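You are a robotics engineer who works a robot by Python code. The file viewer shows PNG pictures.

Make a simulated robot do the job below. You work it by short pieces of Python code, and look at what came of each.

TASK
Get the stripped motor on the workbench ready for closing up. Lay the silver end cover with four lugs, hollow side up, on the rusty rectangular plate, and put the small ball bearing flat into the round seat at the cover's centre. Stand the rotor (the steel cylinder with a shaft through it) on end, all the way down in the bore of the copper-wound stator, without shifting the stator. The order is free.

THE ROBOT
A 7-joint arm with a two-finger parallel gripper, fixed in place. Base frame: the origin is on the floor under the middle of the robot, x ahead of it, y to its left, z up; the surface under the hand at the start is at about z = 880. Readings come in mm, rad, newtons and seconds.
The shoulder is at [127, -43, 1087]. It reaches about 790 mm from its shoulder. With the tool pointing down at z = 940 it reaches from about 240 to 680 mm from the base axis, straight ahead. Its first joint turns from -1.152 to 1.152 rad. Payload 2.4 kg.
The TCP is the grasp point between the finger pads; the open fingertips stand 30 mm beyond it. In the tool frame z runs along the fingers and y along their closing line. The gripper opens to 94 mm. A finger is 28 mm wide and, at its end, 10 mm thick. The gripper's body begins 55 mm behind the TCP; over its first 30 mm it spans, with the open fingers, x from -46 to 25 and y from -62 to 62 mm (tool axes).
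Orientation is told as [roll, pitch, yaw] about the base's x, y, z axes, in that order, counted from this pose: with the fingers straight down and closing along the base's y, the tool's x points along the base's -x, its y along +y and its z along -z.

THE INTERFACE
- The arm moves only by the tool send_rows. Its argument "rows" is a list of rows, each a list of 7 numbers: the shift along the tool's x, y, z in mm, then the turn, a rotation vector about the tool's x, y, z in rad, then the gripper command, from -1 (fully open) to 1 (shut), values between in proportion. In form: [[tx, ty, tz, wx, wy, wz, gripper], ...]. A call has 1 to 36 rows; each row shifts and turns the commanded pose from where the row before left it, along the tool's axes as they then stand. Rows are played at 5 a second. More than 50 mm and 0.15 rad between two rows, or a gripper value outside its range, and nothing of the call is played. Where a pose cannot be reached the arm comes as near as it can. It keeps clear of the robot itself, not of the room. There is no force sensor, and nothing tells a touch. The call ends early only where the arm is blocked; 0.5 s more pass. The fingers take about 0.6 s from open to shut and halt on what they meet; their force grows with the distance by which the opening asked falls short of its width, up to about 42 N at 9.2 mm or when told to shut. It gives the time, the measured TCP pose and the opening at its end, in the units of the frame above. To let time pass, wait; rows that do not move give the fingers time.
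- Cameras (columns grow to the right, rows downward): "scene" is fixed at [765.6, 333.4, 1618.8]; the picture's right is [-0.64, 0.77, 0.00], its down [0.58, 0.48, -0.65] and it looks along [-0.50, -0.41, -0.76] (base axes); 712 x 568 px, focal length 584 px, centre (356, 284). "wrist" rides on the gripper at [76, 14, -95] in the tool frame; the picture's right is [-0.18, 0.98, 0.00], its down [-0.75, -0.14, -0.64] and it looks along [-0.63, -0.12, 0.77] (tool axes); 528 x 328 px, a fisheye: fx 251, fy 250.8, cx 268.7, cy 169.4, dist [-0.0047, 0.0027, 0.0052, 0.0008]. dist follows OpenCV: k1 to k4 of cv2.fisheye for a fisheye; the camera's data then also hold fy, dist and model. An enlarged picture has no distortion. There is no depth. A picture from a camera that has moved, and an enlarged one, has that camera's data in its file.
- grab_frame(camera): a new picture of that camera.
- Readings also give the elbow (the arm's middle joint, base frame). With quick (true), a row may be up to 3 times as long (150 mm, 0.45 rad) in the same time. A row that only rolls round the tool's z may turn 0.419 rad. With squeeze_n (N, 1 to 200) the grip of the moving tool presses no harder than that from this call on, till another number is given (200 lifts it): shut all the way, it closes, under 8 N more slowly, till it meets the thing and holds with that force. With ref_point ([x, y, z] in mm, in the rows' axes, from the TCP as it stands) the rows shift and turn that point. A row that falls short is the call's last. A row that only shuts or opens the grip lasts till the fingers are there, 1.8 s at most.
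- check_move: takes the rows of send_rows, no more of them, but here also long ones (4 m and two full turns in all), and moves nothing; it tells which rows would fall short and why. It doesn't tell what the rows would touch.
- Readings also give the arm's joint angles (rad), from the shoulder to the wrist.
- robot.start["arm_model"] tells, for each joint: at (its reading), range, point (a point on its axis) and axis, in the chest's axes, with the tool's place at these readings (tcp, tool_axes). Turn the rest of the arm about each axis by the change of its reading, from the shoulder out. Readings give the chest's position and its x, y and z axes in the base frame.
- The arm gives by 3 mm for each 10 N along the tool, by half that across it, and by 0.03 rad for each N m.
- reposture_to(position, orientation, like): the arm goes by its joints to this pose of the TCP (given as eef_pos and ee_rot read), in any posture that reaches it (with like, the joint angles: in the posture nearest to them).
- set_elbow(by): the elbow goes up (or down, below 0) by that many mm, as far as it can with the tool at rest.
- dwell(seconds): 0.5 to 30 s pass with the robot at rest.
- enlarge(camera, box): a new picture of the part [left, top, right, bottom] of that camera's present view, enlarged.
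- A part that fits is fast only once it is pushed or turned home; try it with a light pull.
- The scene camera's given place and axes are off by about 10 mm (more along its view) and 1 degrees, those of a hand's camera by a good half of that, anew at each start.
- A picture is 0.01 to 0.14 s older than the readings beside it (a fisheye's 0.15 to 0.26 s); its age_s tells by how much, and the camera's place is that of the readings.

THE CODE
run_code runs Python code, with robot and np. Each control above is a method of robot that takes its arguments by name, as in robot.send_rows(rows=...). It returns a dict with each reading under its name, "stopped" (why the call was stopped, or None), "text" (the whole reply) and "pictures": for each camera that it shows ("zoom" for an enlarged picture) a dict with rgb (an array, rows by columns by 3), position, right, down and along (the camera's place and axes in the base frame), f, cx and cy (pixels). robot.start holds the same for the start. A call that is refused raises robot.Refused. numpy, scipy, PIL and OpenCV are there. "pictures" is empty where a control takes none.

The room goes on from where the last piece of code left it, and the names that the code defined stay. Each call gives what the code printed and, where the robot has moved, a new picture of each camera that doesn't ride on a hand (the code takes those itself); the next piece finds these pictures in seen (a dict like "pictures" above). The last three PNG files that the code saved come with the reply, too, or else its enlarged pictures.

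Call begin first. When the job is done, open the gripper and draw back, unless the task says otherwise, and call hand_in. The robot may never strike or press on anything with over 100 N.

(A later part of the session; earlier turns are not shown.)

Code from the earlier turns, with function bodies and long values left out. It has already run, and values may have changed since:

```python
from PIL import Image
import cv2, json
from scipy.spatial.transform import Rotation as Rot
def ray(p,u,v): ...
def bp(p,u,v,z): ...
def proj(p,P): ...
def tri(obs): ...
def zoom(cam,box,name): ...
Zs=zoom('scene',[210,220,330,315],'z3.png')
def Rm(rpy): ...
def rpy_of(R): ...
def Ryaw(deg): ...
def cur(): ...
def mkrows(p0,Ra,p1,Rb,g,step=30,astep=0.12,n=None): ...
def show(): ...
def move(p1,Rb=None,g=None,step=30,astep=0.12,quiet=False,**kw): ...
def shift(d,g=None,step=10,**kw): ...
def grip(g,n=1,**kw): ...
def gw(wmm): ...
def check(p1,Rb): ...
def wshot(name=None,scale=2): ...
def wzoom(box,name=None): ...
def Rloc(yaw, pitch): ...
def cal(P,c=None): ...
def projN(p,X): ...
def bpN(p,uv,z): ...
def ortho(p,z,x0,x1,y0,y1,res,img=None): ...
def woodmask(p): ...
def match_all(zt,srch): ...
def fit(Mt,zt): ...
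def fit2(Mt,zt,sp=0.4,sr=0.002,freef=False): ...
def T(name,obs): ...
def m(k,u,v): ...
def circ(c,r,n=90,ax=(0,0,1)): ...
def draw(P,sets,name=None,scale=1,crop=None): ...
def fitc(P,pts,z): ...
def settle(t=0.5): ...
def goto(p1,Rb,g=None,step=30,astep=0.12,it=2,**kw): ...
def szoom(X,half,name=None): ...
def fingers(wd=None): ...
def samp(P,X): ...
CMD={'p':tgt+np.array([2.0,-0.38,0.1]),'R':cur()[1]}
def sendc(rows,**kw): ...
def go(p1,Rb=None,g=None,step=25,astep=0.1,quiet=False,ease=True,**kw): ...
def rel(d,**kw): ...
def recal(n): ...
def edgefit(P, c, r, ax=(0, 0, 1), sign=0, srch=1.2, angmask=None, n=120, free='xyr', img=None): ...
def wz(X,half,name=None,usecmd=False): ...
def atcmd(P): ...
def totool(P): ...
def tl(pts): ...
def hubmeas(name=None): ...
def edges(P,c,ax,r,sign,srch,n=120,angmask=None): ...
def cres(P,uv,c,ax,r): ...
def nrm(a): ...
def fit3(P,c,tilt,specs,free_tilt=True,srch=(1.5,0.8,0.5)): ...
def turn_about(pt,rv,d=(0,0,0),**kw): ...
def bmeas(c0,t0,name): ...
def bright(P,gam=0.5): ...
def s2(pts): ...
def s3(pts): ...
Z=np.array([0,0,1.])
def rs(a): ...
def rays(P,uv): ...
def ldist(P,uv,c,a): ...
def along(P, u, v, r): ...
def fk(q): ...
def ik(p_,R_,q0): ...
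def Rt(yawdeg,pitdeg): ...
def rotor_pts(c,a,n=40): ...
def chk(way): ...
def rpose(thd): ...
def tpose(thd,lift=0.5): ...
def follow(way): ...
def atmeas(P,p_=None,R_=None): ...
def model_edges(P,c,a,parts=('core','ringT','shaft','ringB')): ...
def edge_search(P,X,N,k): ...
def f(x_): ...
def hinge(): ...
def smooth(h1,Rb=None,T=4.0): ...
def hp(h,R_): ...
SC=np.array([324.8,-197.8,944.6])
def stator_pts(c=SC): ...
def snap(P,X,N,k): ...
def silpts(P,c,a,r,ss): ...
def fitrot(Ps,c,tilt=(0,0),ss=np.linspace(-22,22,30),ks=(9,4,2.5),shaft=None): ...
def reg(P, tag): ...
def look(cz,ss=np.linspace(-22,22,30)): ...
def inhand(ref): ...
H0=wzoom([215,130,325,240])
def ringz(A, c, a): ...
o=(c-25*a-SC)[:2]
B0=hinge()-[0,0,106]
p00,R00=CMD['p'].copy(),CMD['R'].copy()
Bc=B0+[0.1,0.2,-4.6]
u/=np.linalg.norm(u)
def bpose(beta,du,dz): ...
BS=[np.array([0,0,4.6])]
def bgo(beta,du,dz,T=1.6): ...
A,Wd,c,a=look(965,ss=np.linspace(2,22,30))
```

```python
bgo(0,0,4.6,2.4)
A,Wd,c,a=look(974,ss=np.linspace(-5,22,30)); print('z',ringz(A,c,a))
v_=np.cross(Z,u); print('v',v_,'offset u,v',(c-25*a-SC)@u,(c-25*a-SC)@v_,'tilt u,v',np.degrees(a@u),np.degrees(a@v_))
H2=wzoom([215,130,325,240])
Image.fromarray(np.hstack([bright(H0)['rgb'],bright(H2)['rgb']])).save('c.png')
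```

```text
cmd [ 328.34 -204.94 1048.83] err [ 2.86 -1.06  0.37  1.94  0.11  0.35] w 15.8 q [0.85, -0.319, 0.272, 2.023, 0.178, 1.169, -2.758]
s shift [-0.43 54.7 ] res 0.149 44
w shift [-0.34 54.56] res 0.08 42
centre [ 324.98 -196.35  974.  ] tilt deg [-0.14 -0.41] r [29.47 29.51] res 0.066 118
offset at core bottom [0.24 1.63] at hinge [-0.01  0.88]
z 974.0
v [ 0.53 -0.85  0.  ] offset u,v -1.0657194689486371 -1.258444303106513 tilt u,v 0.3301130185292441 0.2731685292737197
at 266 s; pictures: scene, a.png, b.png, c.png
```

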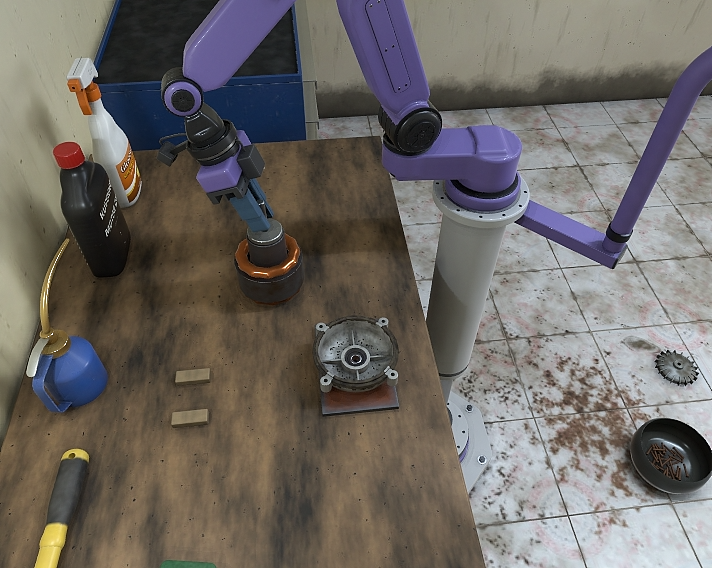

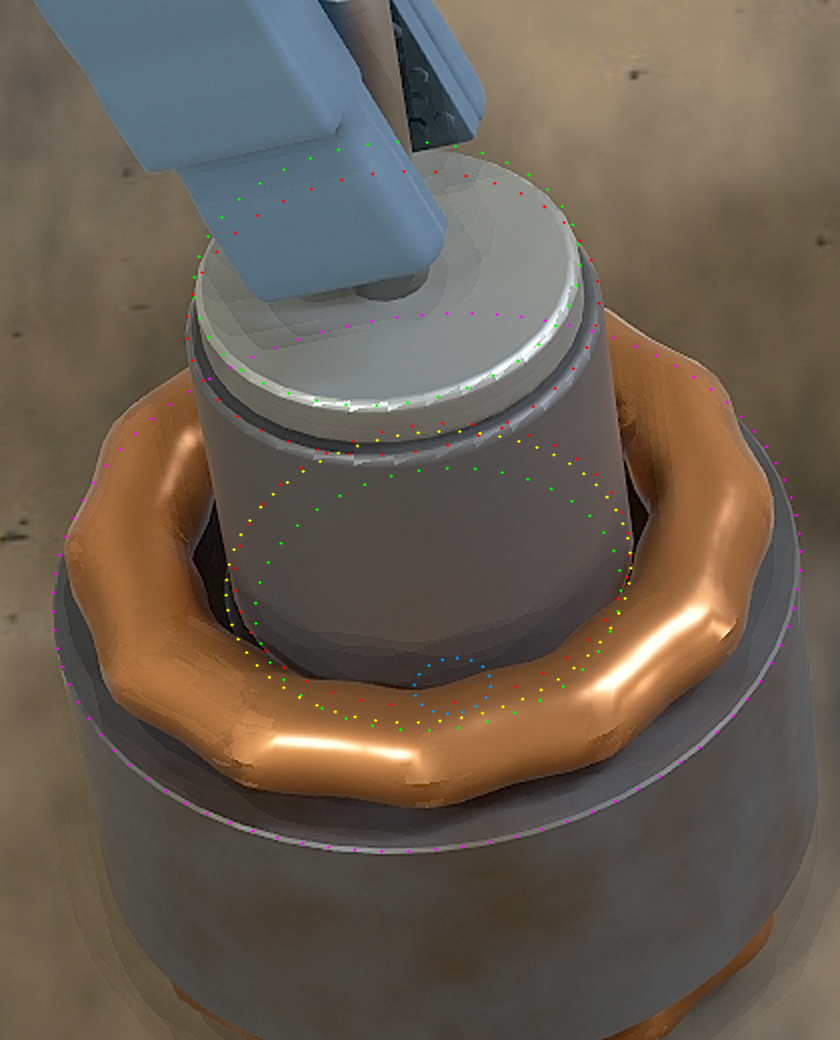

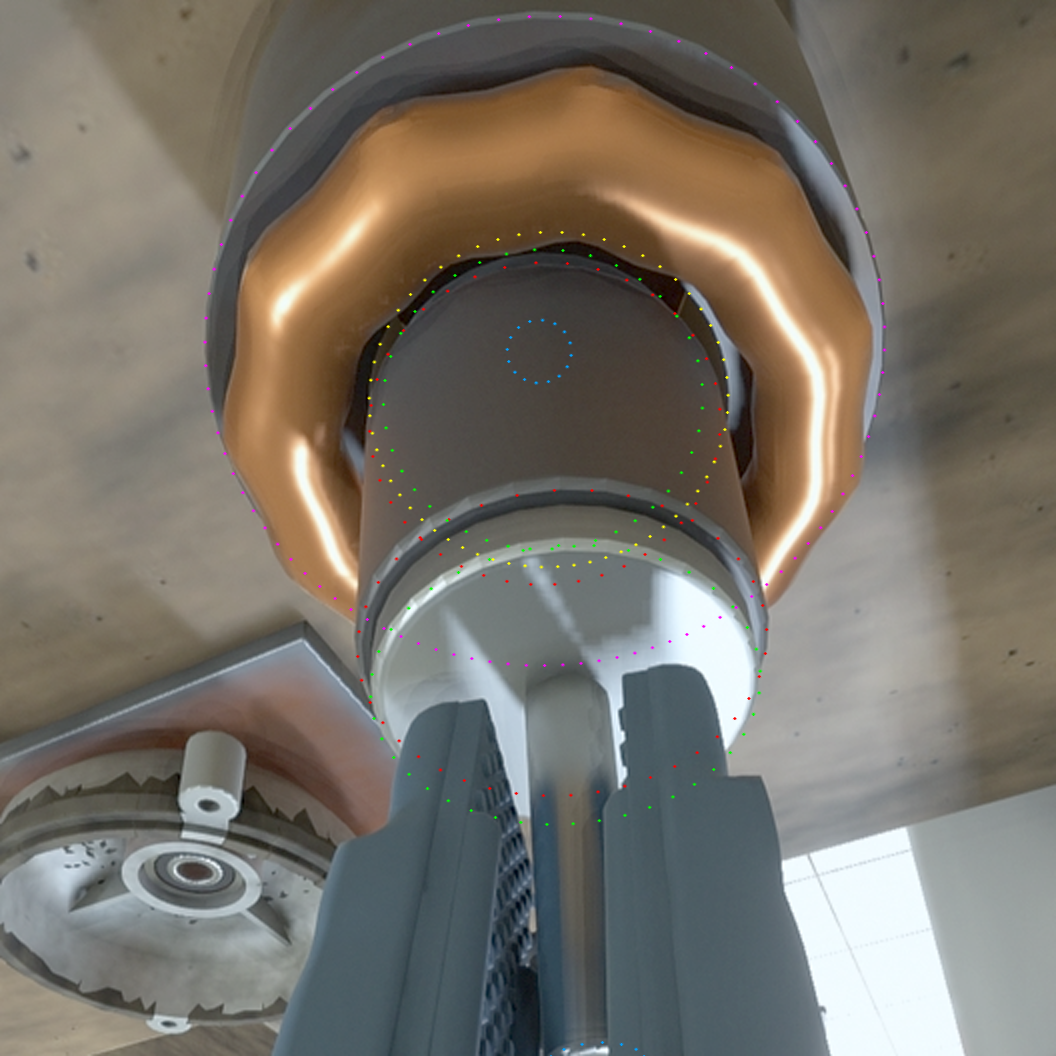

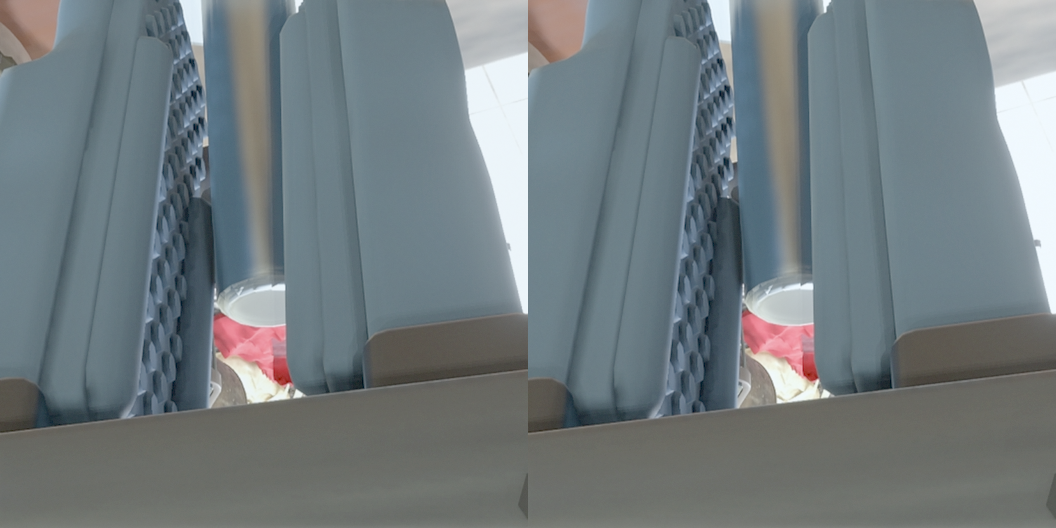

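```python
def rings(A,c,a):
    best=[]
    im=cv2.GaussianBlur(cv2.cvtColor(A['rgb'],cv2.COLOR_RGB2GRAY).astype(np.float32),(0,0),0.8)
    v=A['position']-c; v=v-a*(v@a); e1=v/np.linalg.norm(v); e2=np.cross(a,e1)
    t=np.radians(np.linspace(-40,50,60)); U=np.cos(t)[:,None]*e1+np.sin(t)[:,None]*e2
    for ds in np.arange(-9,9,0.1):
        uv=projN(A,c+a*(33+ds)+26.6*U).astype(np.float32)
        best.append((cv2.remap(im,uv[None,:,0],uv[None,:,1],cv2.INTER_LINEAR).mean(),ds))
    return max(best)[1]
import io,contextlib
def meas(beta,dz,pics=True,ss=np.linspace(-2,22,30)):
    settle(0.8)
    a=Z*np.cos(np.radians(beta))+u*np.sin(np.radians(beta)); c=np.array([SC[0],SC[1],945+dz])+25*a
    with contextlib.redirect_stdout(io.StringIO()) as fo:
        A=reg(szoom([325,-198,948],52),'s'); Wd=reg(atmeas(wzoom([165,0,355,190])),'w')
        c,a=fitrot([A,Wd],c,tilt=a[:2]/a[2],ss=ss,ks=(10,4,2.5))
    c=c+a*rings(A,c,a); b=c-25*a-[SC[0],SC[1],945]
    print('du %.2f dv %.2f dz %.2f | tilt u %.2f v %.2f |'%(b@u,b@v_,b[2],np.degrees(a@u),np.degrees(a@v_)),' '.join(l[l.find('shift'):l.find('res')] if 'shift' in l else l[l.find(' r '):] for l in fo.getvalue().splitlines()))
    if pics:
        draw(bright(A,.7),rotor_pts(c,a)+stator_pts(),'a.png',2,crop=(150,20,570,540)); draw(bright(Wd,.6),rotor_pts(c,a)+stator_pts(),'b.png',2)
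    return b@u,b@v_,b[2]
Bc=Bc+0.7*v_+0.4*u
bgo(6,-1.6,4.6,3)
m_=meas(6,4.6)
```

```text
cmd [ 320.84 -210.45 1048.28] err [ 3.16 -0.95  1.42  4.71  5.03  4.61] w 15.8 q [0.901, -0.311, 0.25, 2.063, 0.258, 1.136, -2.887]
du -1.05 dv -1.41 dz 3.79 | tilt u 5.74 v 0.46 | shift [-0.27 54.63]  shift [-0.91 54.86]   r [29.47 29.68] res 0.054 113
at 270 s; pictures: scene, a.png, b.png
```

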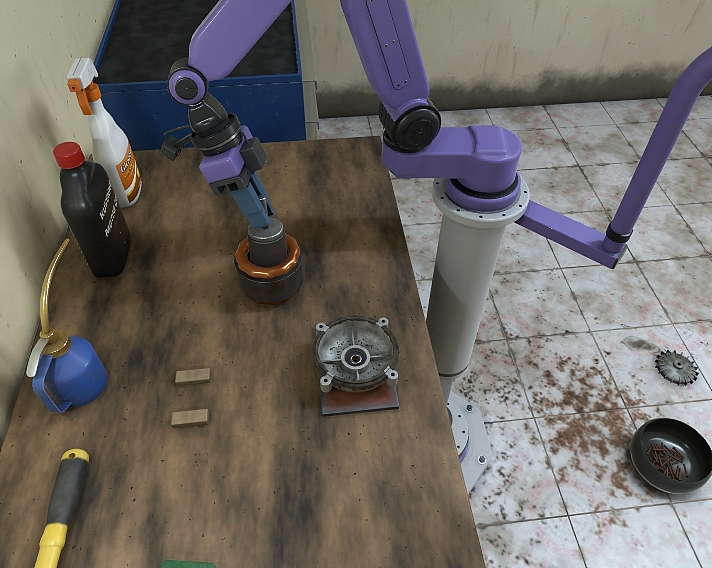

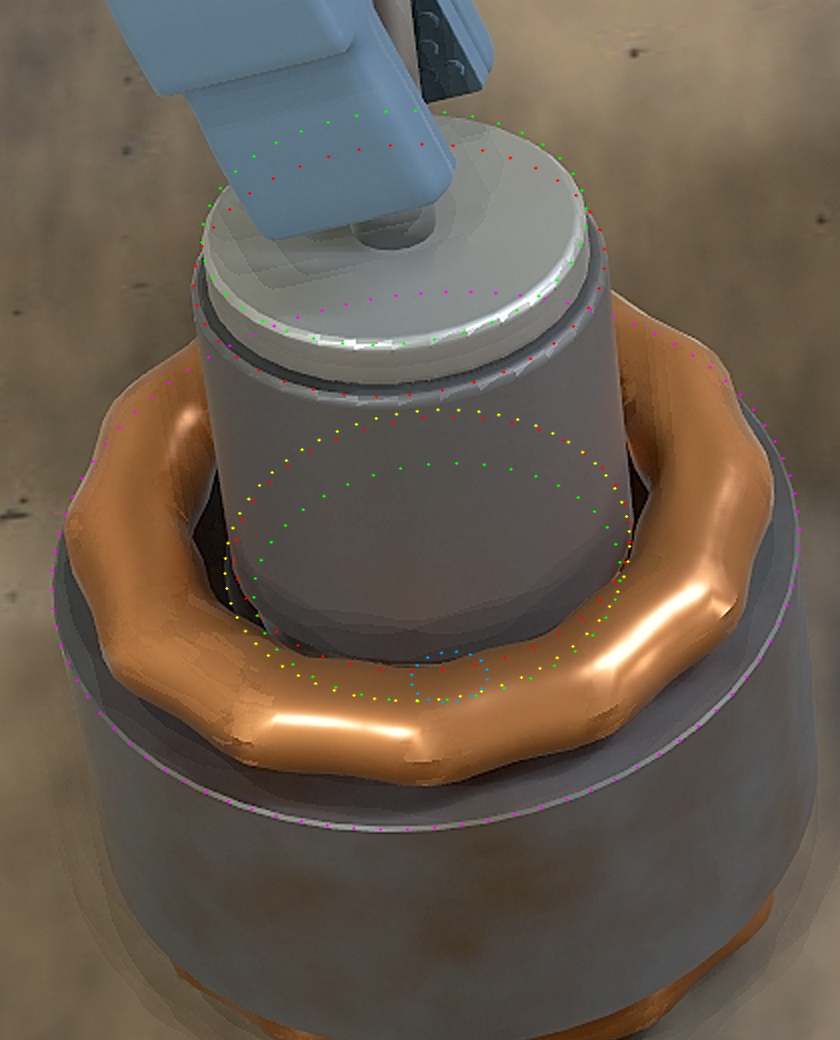

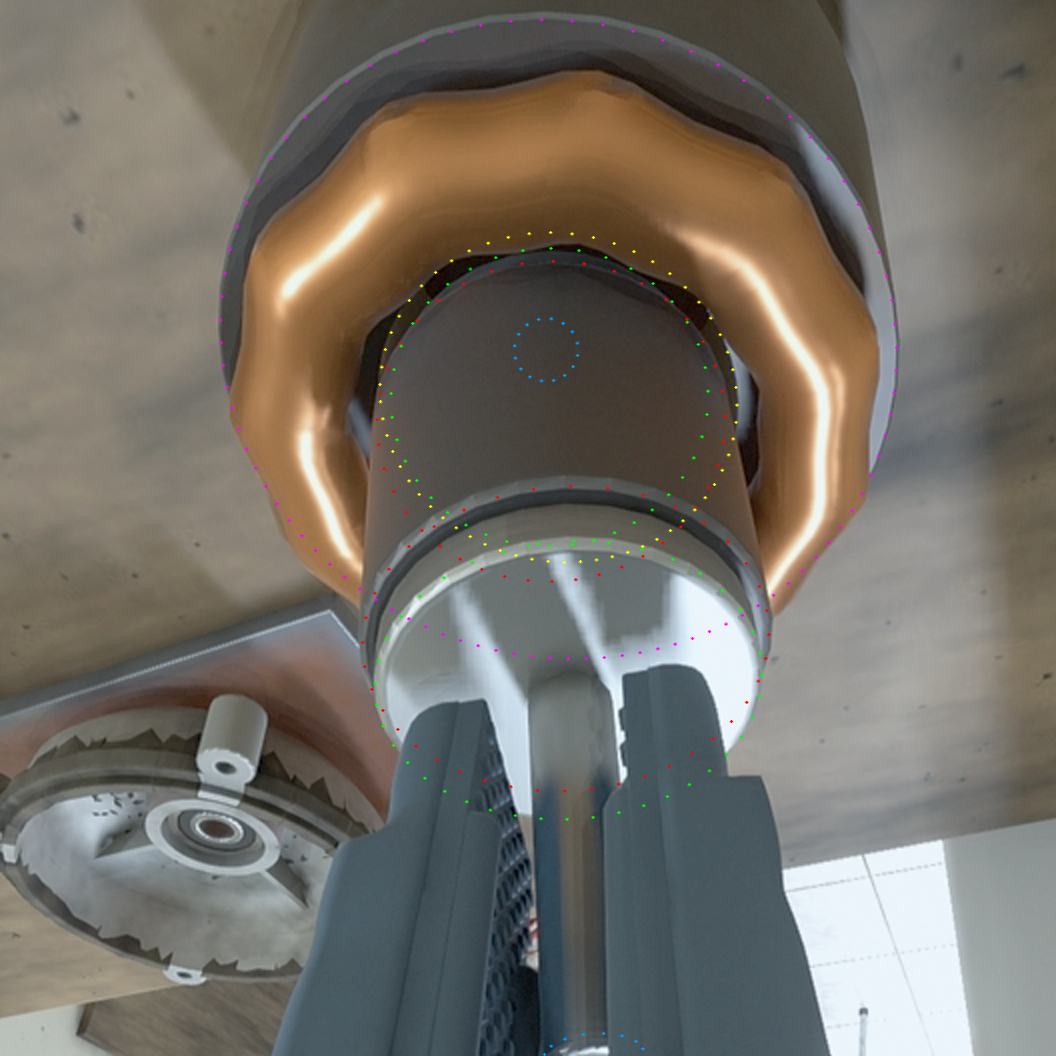

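```python
Bc=Bc+1.3*v_
bgo(6,-2.0,4.6,1.2); m_=meas(6,3.8,False)
if abs(m_[1])>0.5:
    Bc=Bc-0.7*m_[1]*v_; bgo(6,-2.0,4.6,1.0); m_=meas(6,3.8,False)
dzoff=4.6-m_[2]
bgo(6,-2.0,1.6+dzoff,1.4); m_=meas(6,1.6)
```

```text
cmd [ 321.87 -211.34 1048.28] err [ 2.13 -0.66  0.42  2.46  1.23  3.91] w 15.8 q [0.901, -0.309, 0.255, 2.056, 0.257, 1.138, -2.887]
du -0.24 dv 0.57 dz 2.59 | tilt u 5.61 v 0.66 | shift [-0.31 54.65]  shift [ 0.37 54.61]   r [29.52 27.81] res 0.067 113
cmd [ 321.66 -211.01 1048.28] err [ 2.74 -0.09  1.42  2.46  1.23  3.91] w 15.8 q [0.901, -0.309, 0.253, 2.058, 0.257, 1.138, -2.885]
du -1.59 dv -0.40 dz 4.39 | tilt u 5.75 v 0.57 | shift [-0.25 54.63]  shift [-0.7  54.81]   r [29.46 29.38] res 0.058 118
cmd [ 321.66 -211.01 1045.49] err [ 2.64 -1.29  1.31  2.46  1.23  3.91] w 15.8 q [0.902, -0.309, 0.26, 2.061, 0.258, 1.127, -2.89]
du -0.84 dv 0.12 dz 0.99 | tilt u 5.66 v 0.62 | shift [-0.33 54.65]  shift [-0.76 54.53]   r [29.47 29.5 ] res 0.056 119
at 276 s; pictures: scene, a.png, b.png
```

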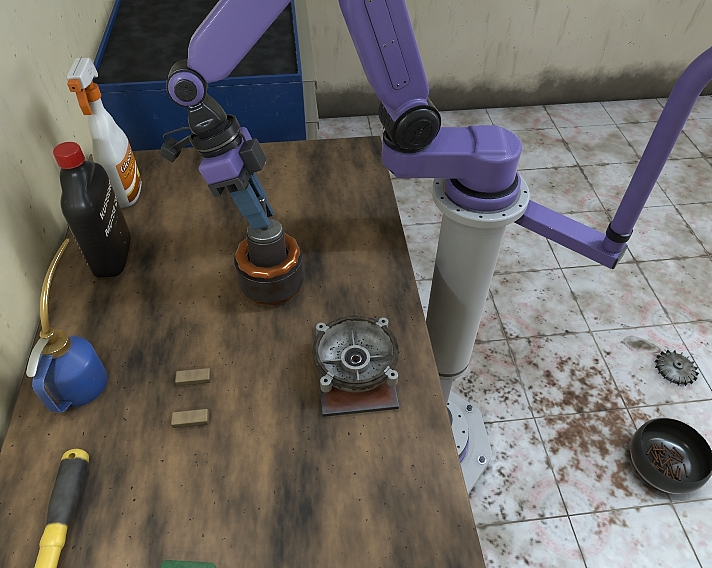

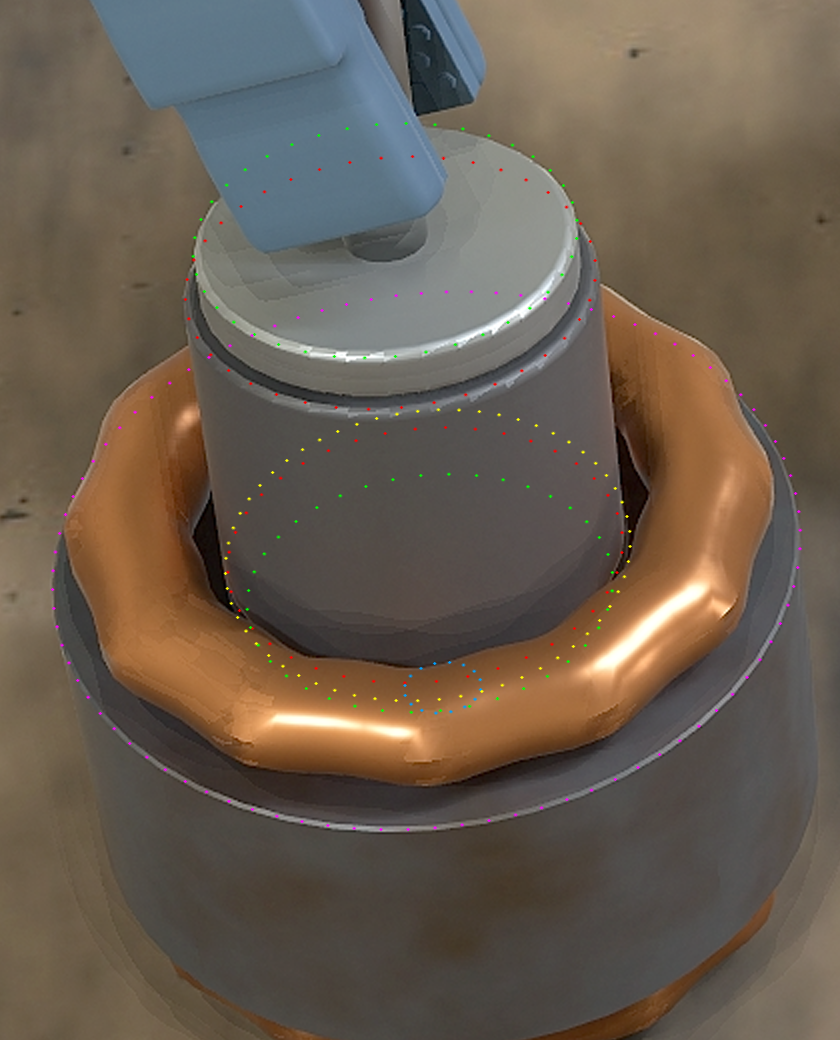

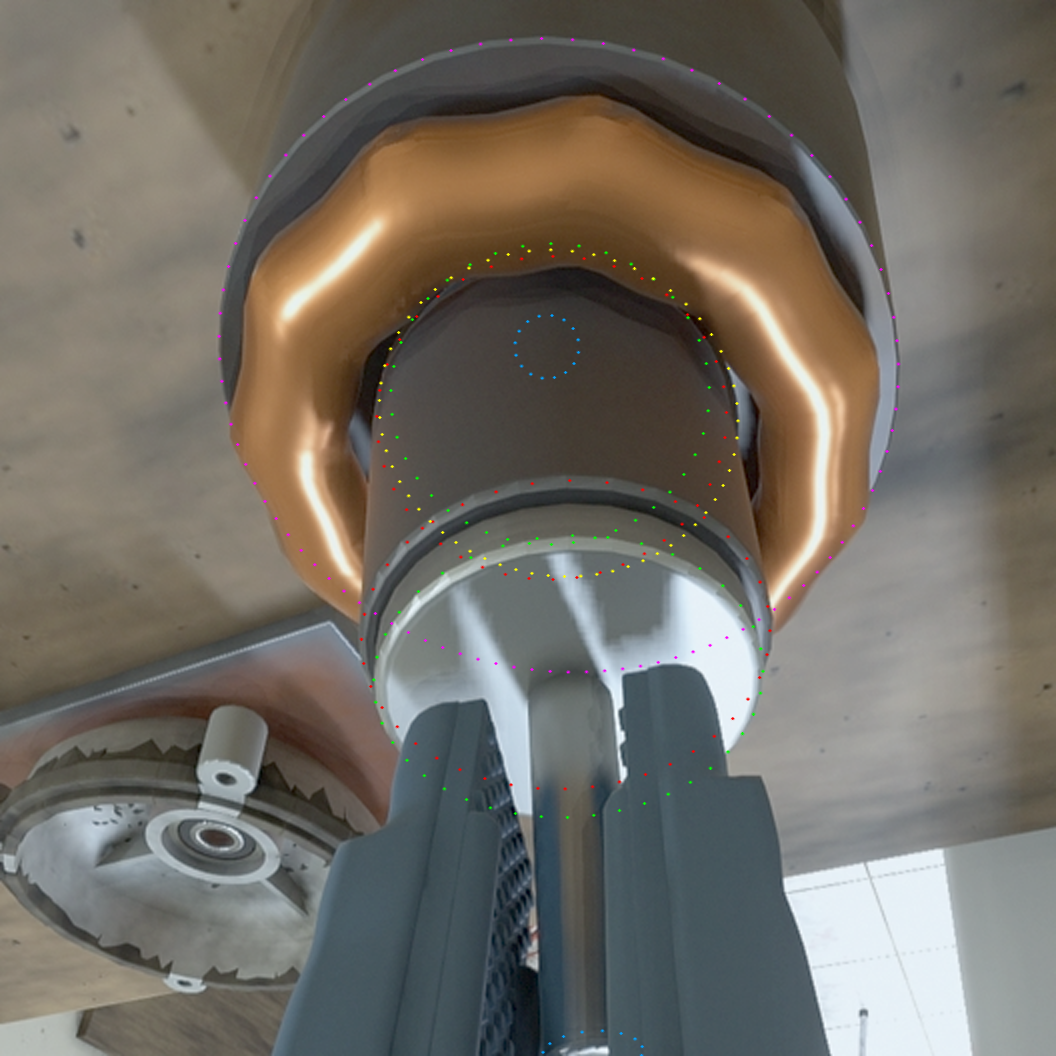

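```python
bgo(6,0.4,1.8,1.4); m_=meas(6,1.0,False)
bgo(5,0.4,0.3,1.4); m_=meas(5,-0.5,False)
bgo(3,0.4,-1.0,1.6); m_=meas(3,-1.8)
```

```text
cmd [ 319.62 -212.28 1045.48] err [ 2.58 -1.02  0.72  5.17  0.8   1.22] w 15.8 q [0.906, -0.309, 0.257, 2.065, 0.26, 1.126, -2.897]
du -0.31 dv -0.09 dz 1.41 | tilt u 6.24 v 0.50 | shift [-0.32 54.59]  shift [ 0.42 54.75]   r [29.46 29.54] res 0.059 118
cmd [ 321.1  -211.35 1044.14] err [ 2.3  -0.95  1.36  1.43 -0.15  1.13] w 15.8 q [0.897, -0.311, 0.262, 2.065, 0.244, 1.122, -2.875]
du -0.02 dv -0.15 dz -0.68 | tilt u 5.35 v 0.39 | shift [-0.27 54.66]  shift [-0.12 54.62]   r [29.47 29.61] res 0.056 116
cmd [ 324.06 -209.5  1043.09] err [ 2.54 -0.7   2.41 -0.06 -1.36  2.93] w 15.8 q [0.878, -0.312, 0.272, 2.051, 0.218, 1.131, -2.831]
du -0.09 dv 0.29 dz -1.80 | tilt u 3.20 v 0.18 | shift [-0.34 54.69]  shift [-0.2  54.41]   r [29.47 29.53] res 0.057 118
at 283 s; pictures: scene, a.png, b.png
```

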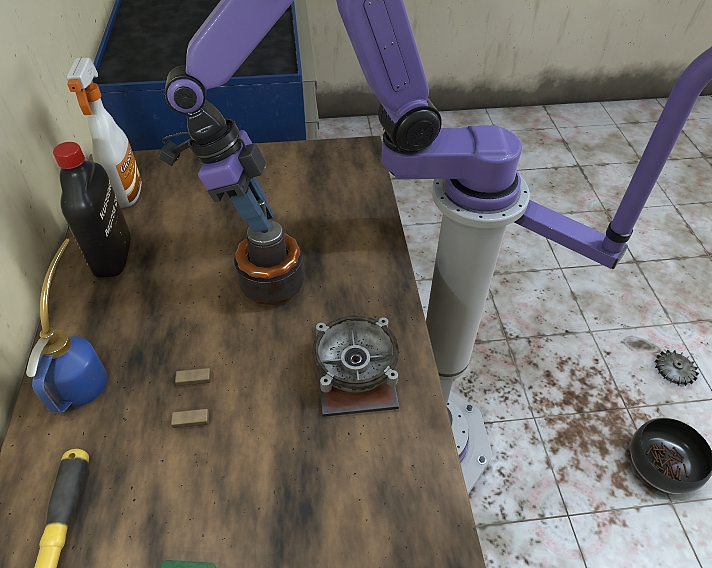

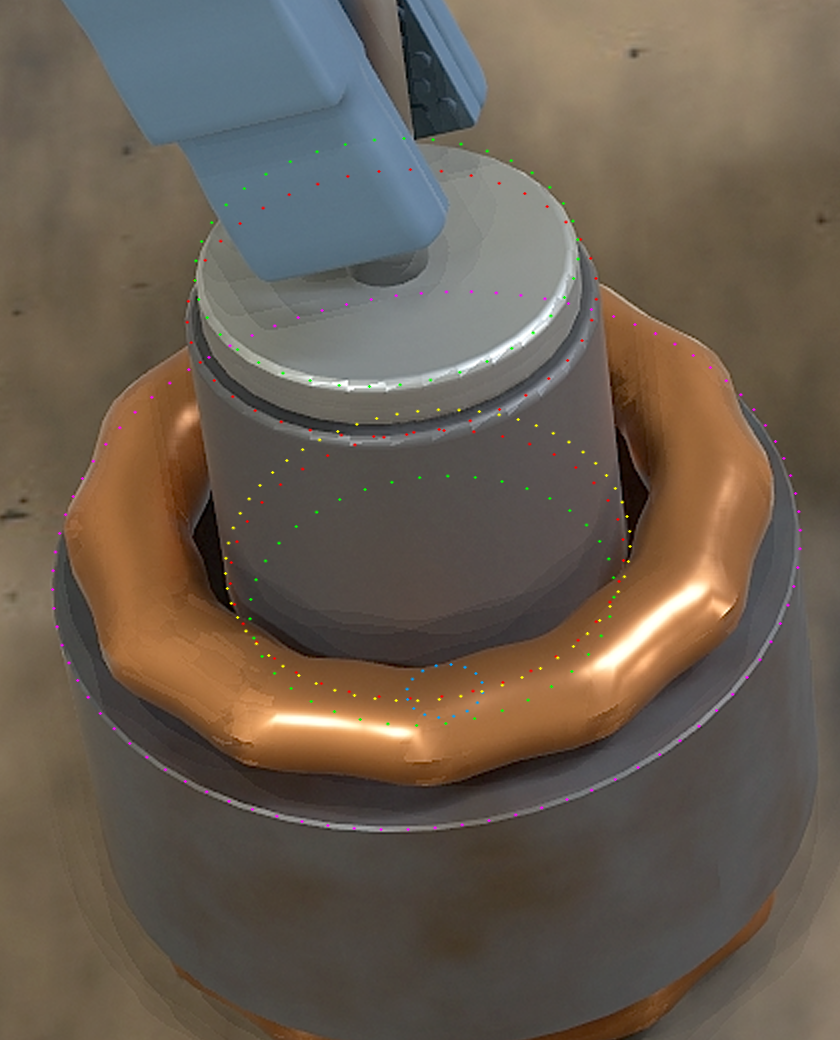

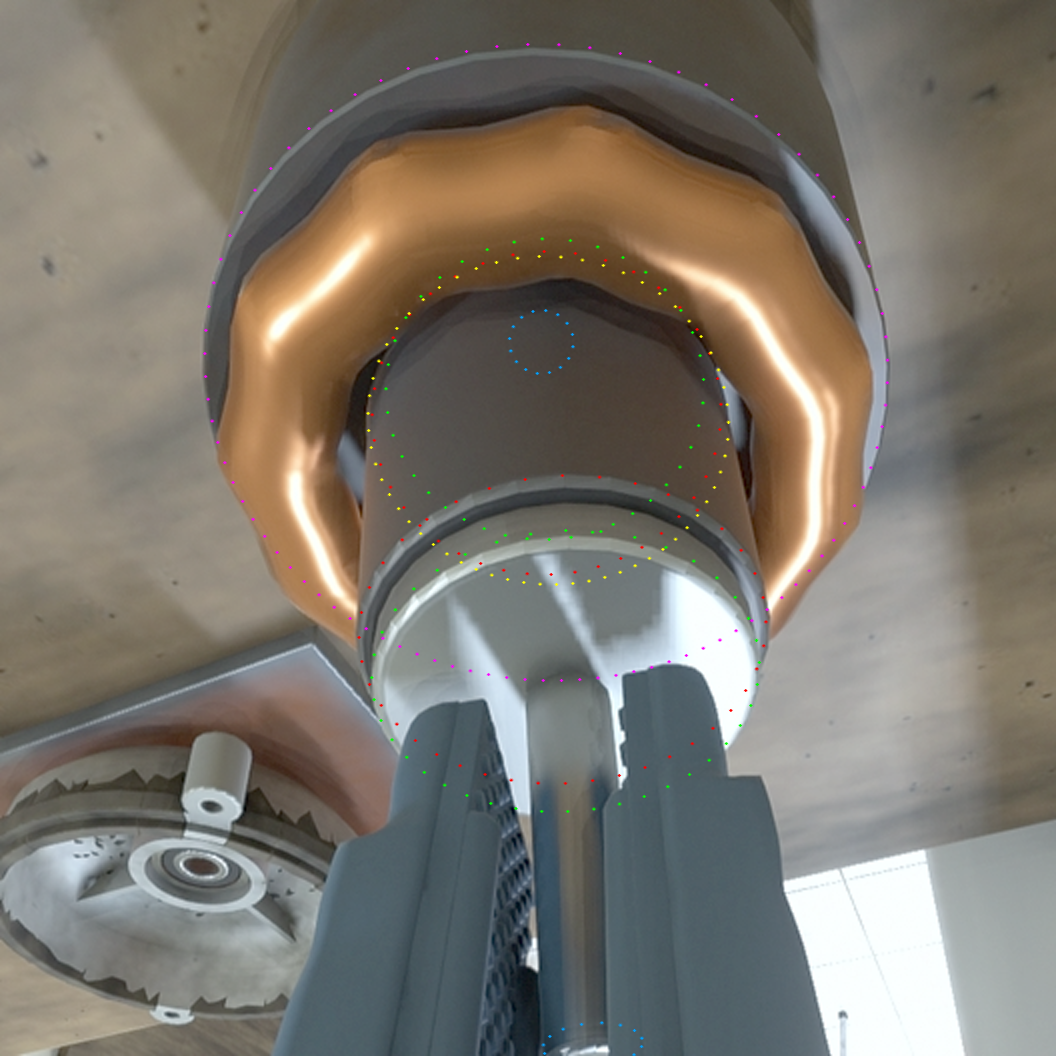

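```python
bgo(1,0.2,-2.6,1.6); m_=meas(1,-3.4,False)
bgo(0,-0.3,-7,1.8); m_=meas(0,-7.8,ss=np.linspace(4,22,30))
```

```text
cmd [ 327.2  -207.54 1041.61] err [ 1.9  -0.46  1.29  1.68  0.63  3.11] w 15.8 q [0.859, -0.314, 0.286, 2.035, 0.19, 1.141, -2.784]
du -0.35 dv 0.32 dz -2.80 | tilt u 1.09 v 0.26 | shift [-0.42 54.69]  shift [ 0.42 54.58]   r [29.47 29.35] res 0.06 116
cmd [ 329.11 -206.35 1037.23] err [ 1.89 -0.45  0.37  4.78 -2.54  0.96] w 15.8 q [0.852, -0.318, 0.298, 2.035, 0.182, 1.129, -2.772]
du 0.16 dv 0.25 dz -8.00 | tilt u -0.04 v 0.06 | shift [-0.41 54.72]  shift [-0.12 54.62]   r [29.47 29.39] res 0.054 118
at 288 s; pictures: scene, a.png, b.png
```

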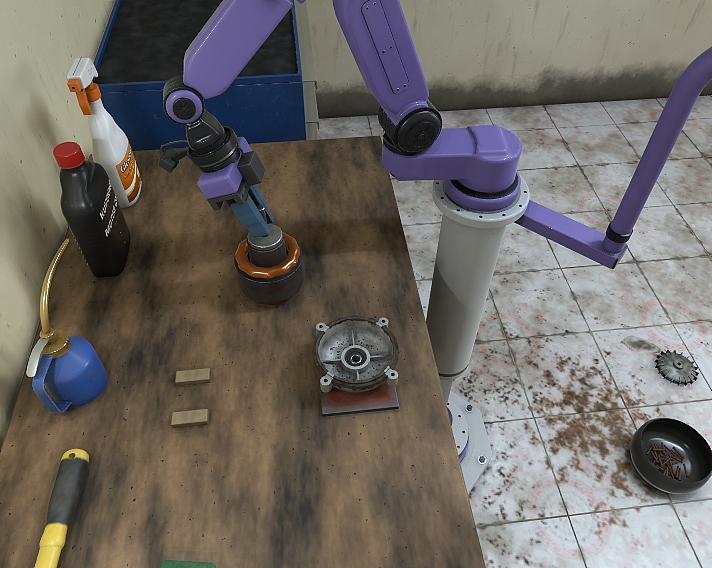

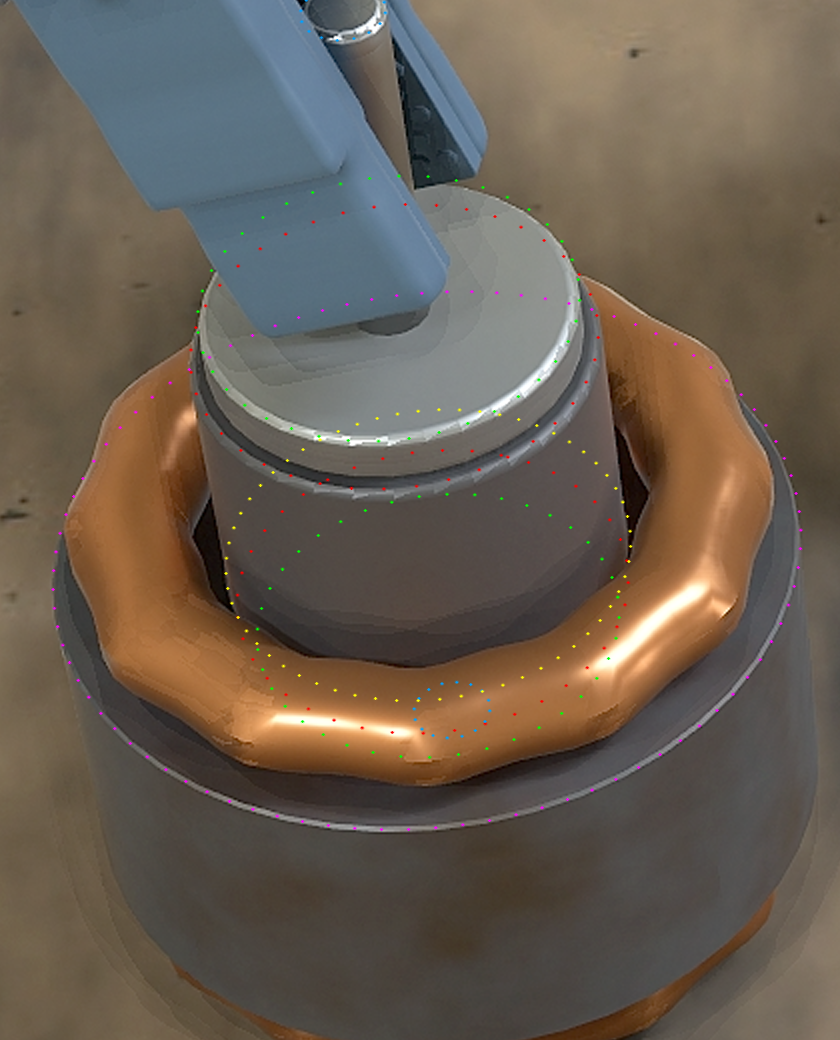

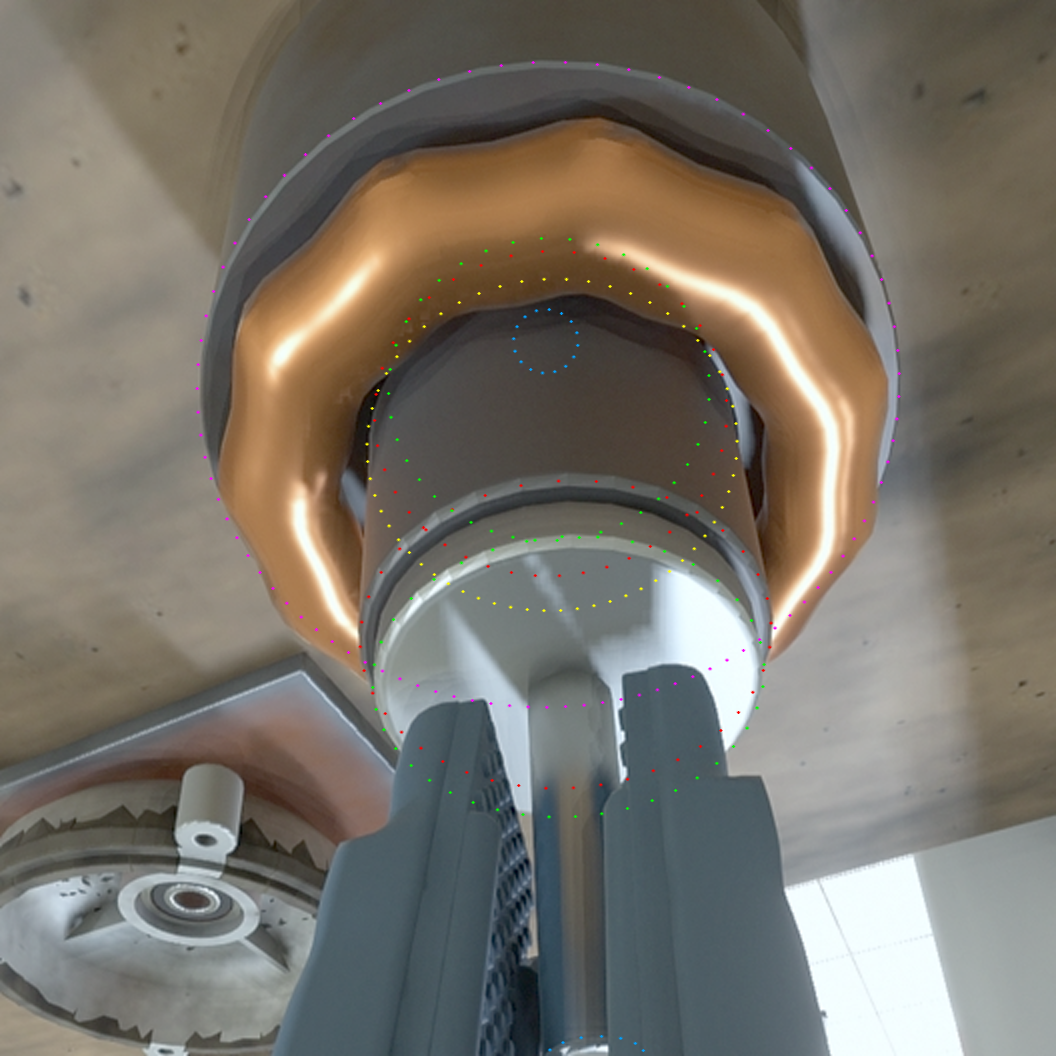

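```python
def depth(dz):
    settle(0.6); A=szoom([325,-198,948],52)
    c=np.array([SC[0],SC[1],970.+dz]); z_=c[2]+rings(A,c,Z)
    with contextlib.redirect_stdout(io.StringIO()) as fo: reg(A,'s')
    print('core centre z %.1f (dz %.1f), short tip z %.1f'%(z_,z_-970,z_-52.3),fo.getvalue().strip()); return A,z_
bgo(0,-0.5,-20,2.4); A,z_=depth(-20.8)
if z_<952:
    bgo(0,-0.5,-33,2.4); A,z_=depth(-33.8)
    if z_<939:
        bgo(0,-0.5,-37,1.6); A,z_=depth(-37)
        bgo(0,-0.5,-41,1.6); A,z_=depth(-37)
draw(bright(A,.7),rotor_pts(np.array([SC[0],SC[1],z_]),Z)+stator_pts(),'a.png',2,crop=(150,20,570,540))
wzoom([165,0,355,190],'b.png');
```

```text
cmd [ 329.28 -206.24 1024.23] err [ 2.12 -0.86  0.27  5.62 -2.    1.95] w 15.8 q [0.852, -0.316, 0.333, 2.049, 0.187, 1.087, -2.782]
core centre z 948.8 (dz -21.2), short tip z 896.5 s shift [-0.41 54.71] res 0.154 47
cmd [ 329.28 -206.24 1011.23] err [ 2.32  0.84  0.17  7.32 -0.94  1.95] w 15.8 q [0.852, -0.318, 0.363, 2.065, 0.192, 1.042, -2.791]
core centre z 935.6 (dz -34.4), short tip z 883.3 s shift [-0.4 54.7] res 0.146 48
cmd [ 329.28 -206.24 1007.23] err [ 0.02 -0.56  1.07 -1.25  1.43  3.39] w 15.8 q [0.85, -0.318, 0.372, 2.068, 0.187, 1.028, -2.786]
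core centre z 932.2 (dz -37.8), short tip z 879.9 s shift [-0.36 54.69] res 0.101 41
cmd [ 329.28 -206.24 1003.23] err [ 0.12 -0.76  5.07 -0.4   1.96  3.39] w 15.8 q [0.85, -0.318, 0.374, 2.066, 0.187, 1.03, -2.786]
core centre z 932.2 (dz -37.8), short tip z 879.9 s shift [-0.41 54.7 ] res 0.111 48
at 299 s; pictures: scene, a.png, b.png
```

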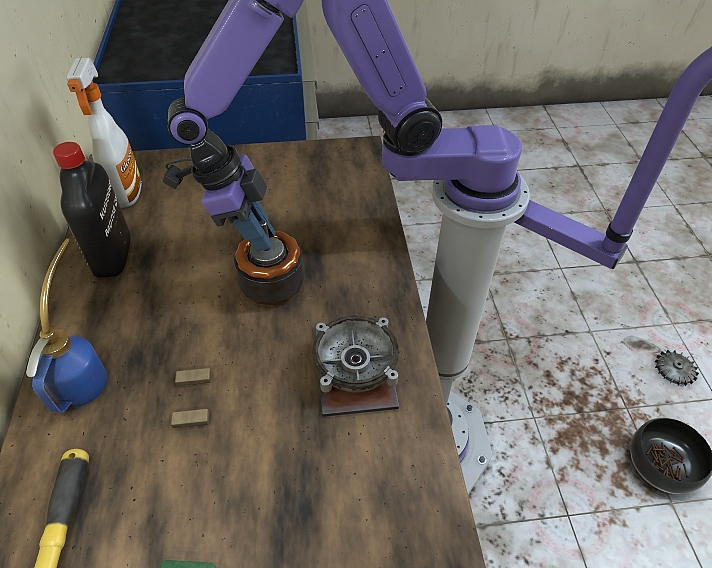

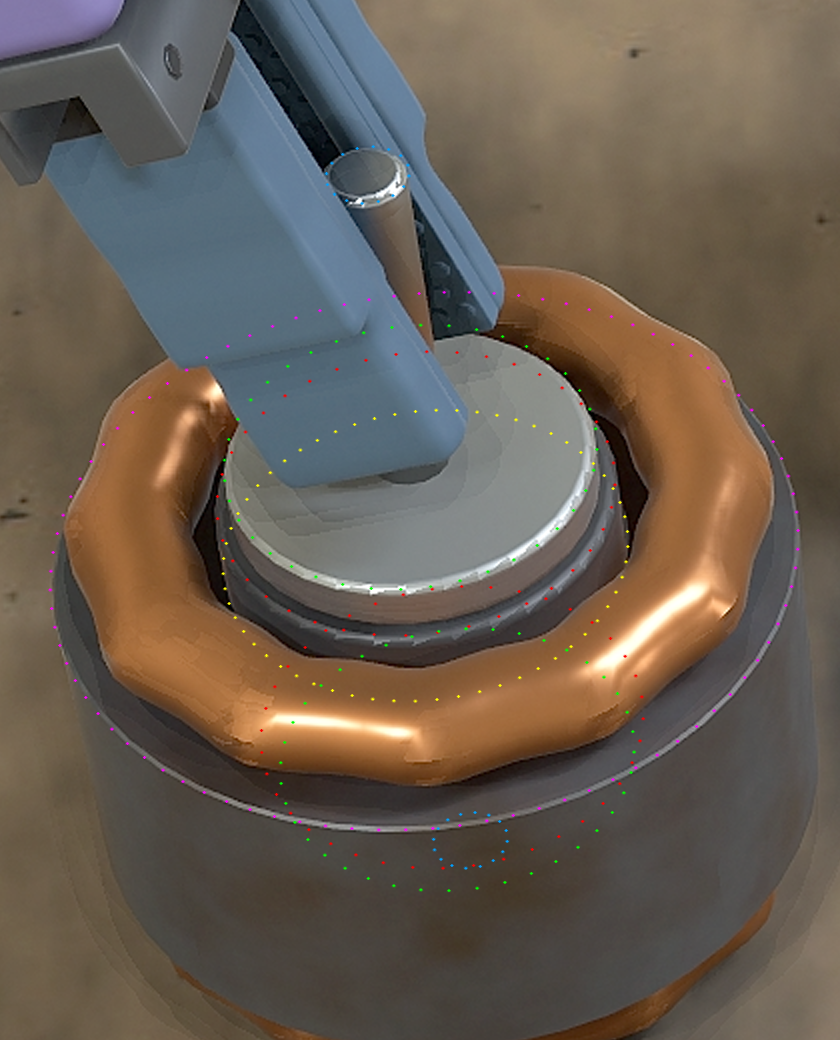

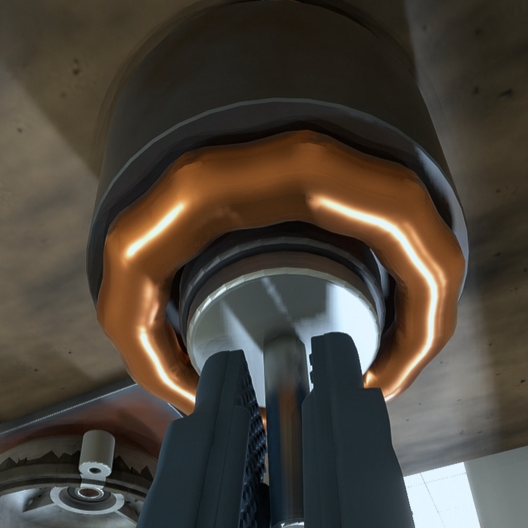

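```python
bgo(0,-0.5,-40,0.8)
grip(gw(30),n=3); settle(0.5); grip(-1,n=3)
rel([0,0,90],step=12)
go([400,-120,1150],Rt(60,0))
go([390,100,1150],Rt(0,0))
settle(2)
A,z_=depth(-37.8)
Zs3=zoom('scene',[210,220,330,315],'a.png'); Zs3['cam']='scene'
g0=cv2.cvtColor(Zs['rgb'],cv2.COLOR_RGB2GRAY).astype(np.float32); g1=cv2.cvtColor(Zs3['rgb'],cv2.COLOR_RGB2GRAY).astype(np.float32)
r=cv2.matchTemplate(g1[270:410,160:500],g0[290:390,180:480],cv2.TM_CCOEFF_NORMED); print('stator shift px',np.array(cv2.minMaxLoc(r)[3])-20,r.max())
go([330,16,1150],Rt(0,0)); 
K=wz([367,16,900],60,'b.png')
go([250,60,1160],Rt(0,0)) if 'in reach' in robot.check_move(rows=mkrows(CMD['p'],CMD['R'],[250,60,1160],Rt(0,0),-1,n=6))['text'] and False else None
go([390,150,1150],Rt(0,0)); settle(1)
Zf=szoom([367,16,900],55,'c.png')
```

```text
cmd [ 329.28 -206.24 1004.23] err [ 0.12 -0.76  4.07 -0.4   1.96  3.39] w 15.8 q [0.85, -0.318, 0.374, 2.066, 0.187, 1.03, -2.786]
t 301.1 pos [332.1, -206.4, 1004.1] rot [0.002, -0.355, 2.132] w 29.9 q [0.85, -0.318, 0.384, 2.066, 0.188, 1.019, -2.787]
t 303.2 pos [332.1, -206.4, 1004.1] rot [0.002, -0.355, 2.13] w 93.4 q [0.85, -0.318, 0.382, 2.066, 0.188, 1.019, -2.787]
cmd [ 329.28 -206.24 1094.23] err [ 4.32 -0.56 -0.13 -0.4   1.96  1.39] w 93.4 t 305.5
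cmd [ 400. -120. 1150.] err [ 2.7  -2.6   1.7   2.5   4.33  0.8 ] w 93.4 t 308.7
cmd [ 390.  100. 1150.] err [ 1.9 -0.2  1.7  1.   2.  -0. ] w 93.4 t 311.7
core centre z 932.0 (dz -38.0), short tip z 879.7 s shift [-0.44 54.69] res 0.088 45
stator shift px [0 0] 0.9866554
cmd [ 330.   16. 1150.] err [ 0.7 -0.8  0.8  1.   2.  -0. ] w 93.4 t 316.1
cmd [ 390.  150. 1150.] err [ 0.6 -0.3  0.  -1.   2.   0. ] w 93.4 t 318.5
at 319 s; pictures: scene, a.png, b.png, c.png
```

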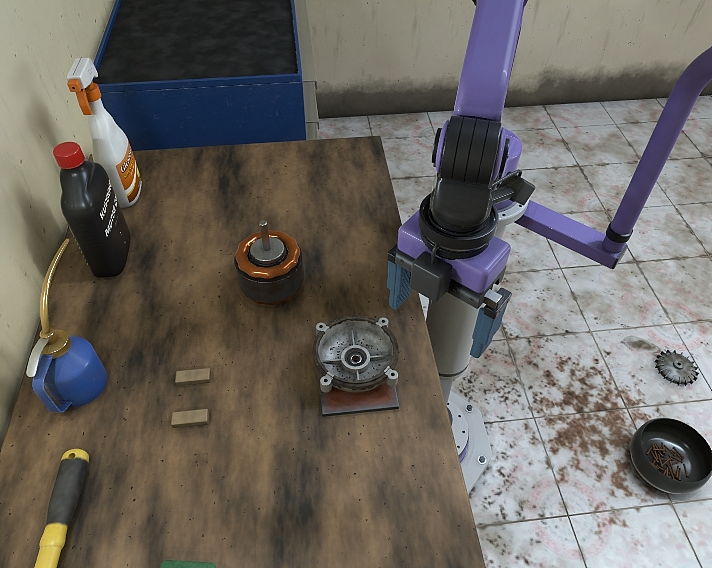

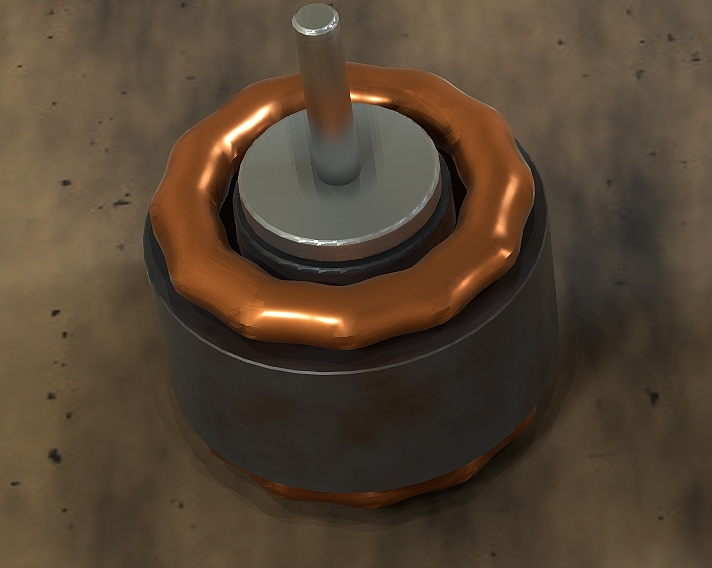

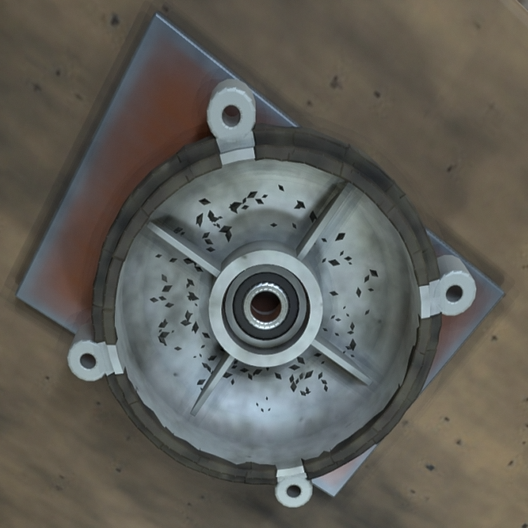

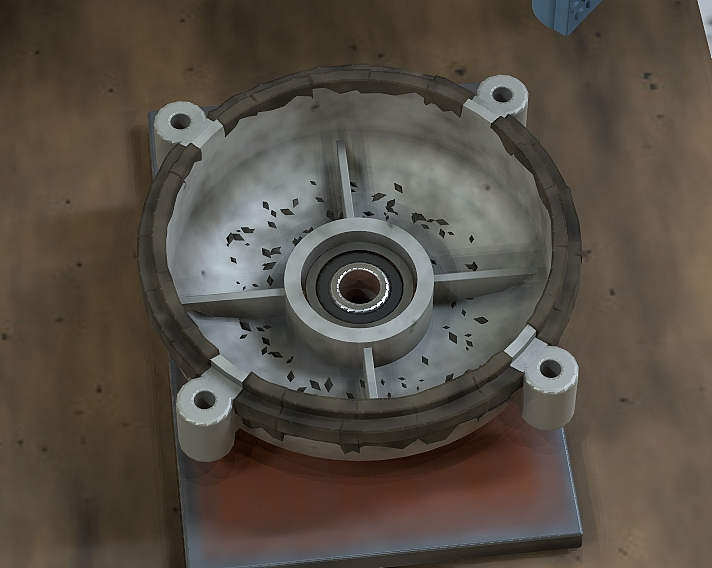

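Request:
hand_in()

```text
Handed in.
```

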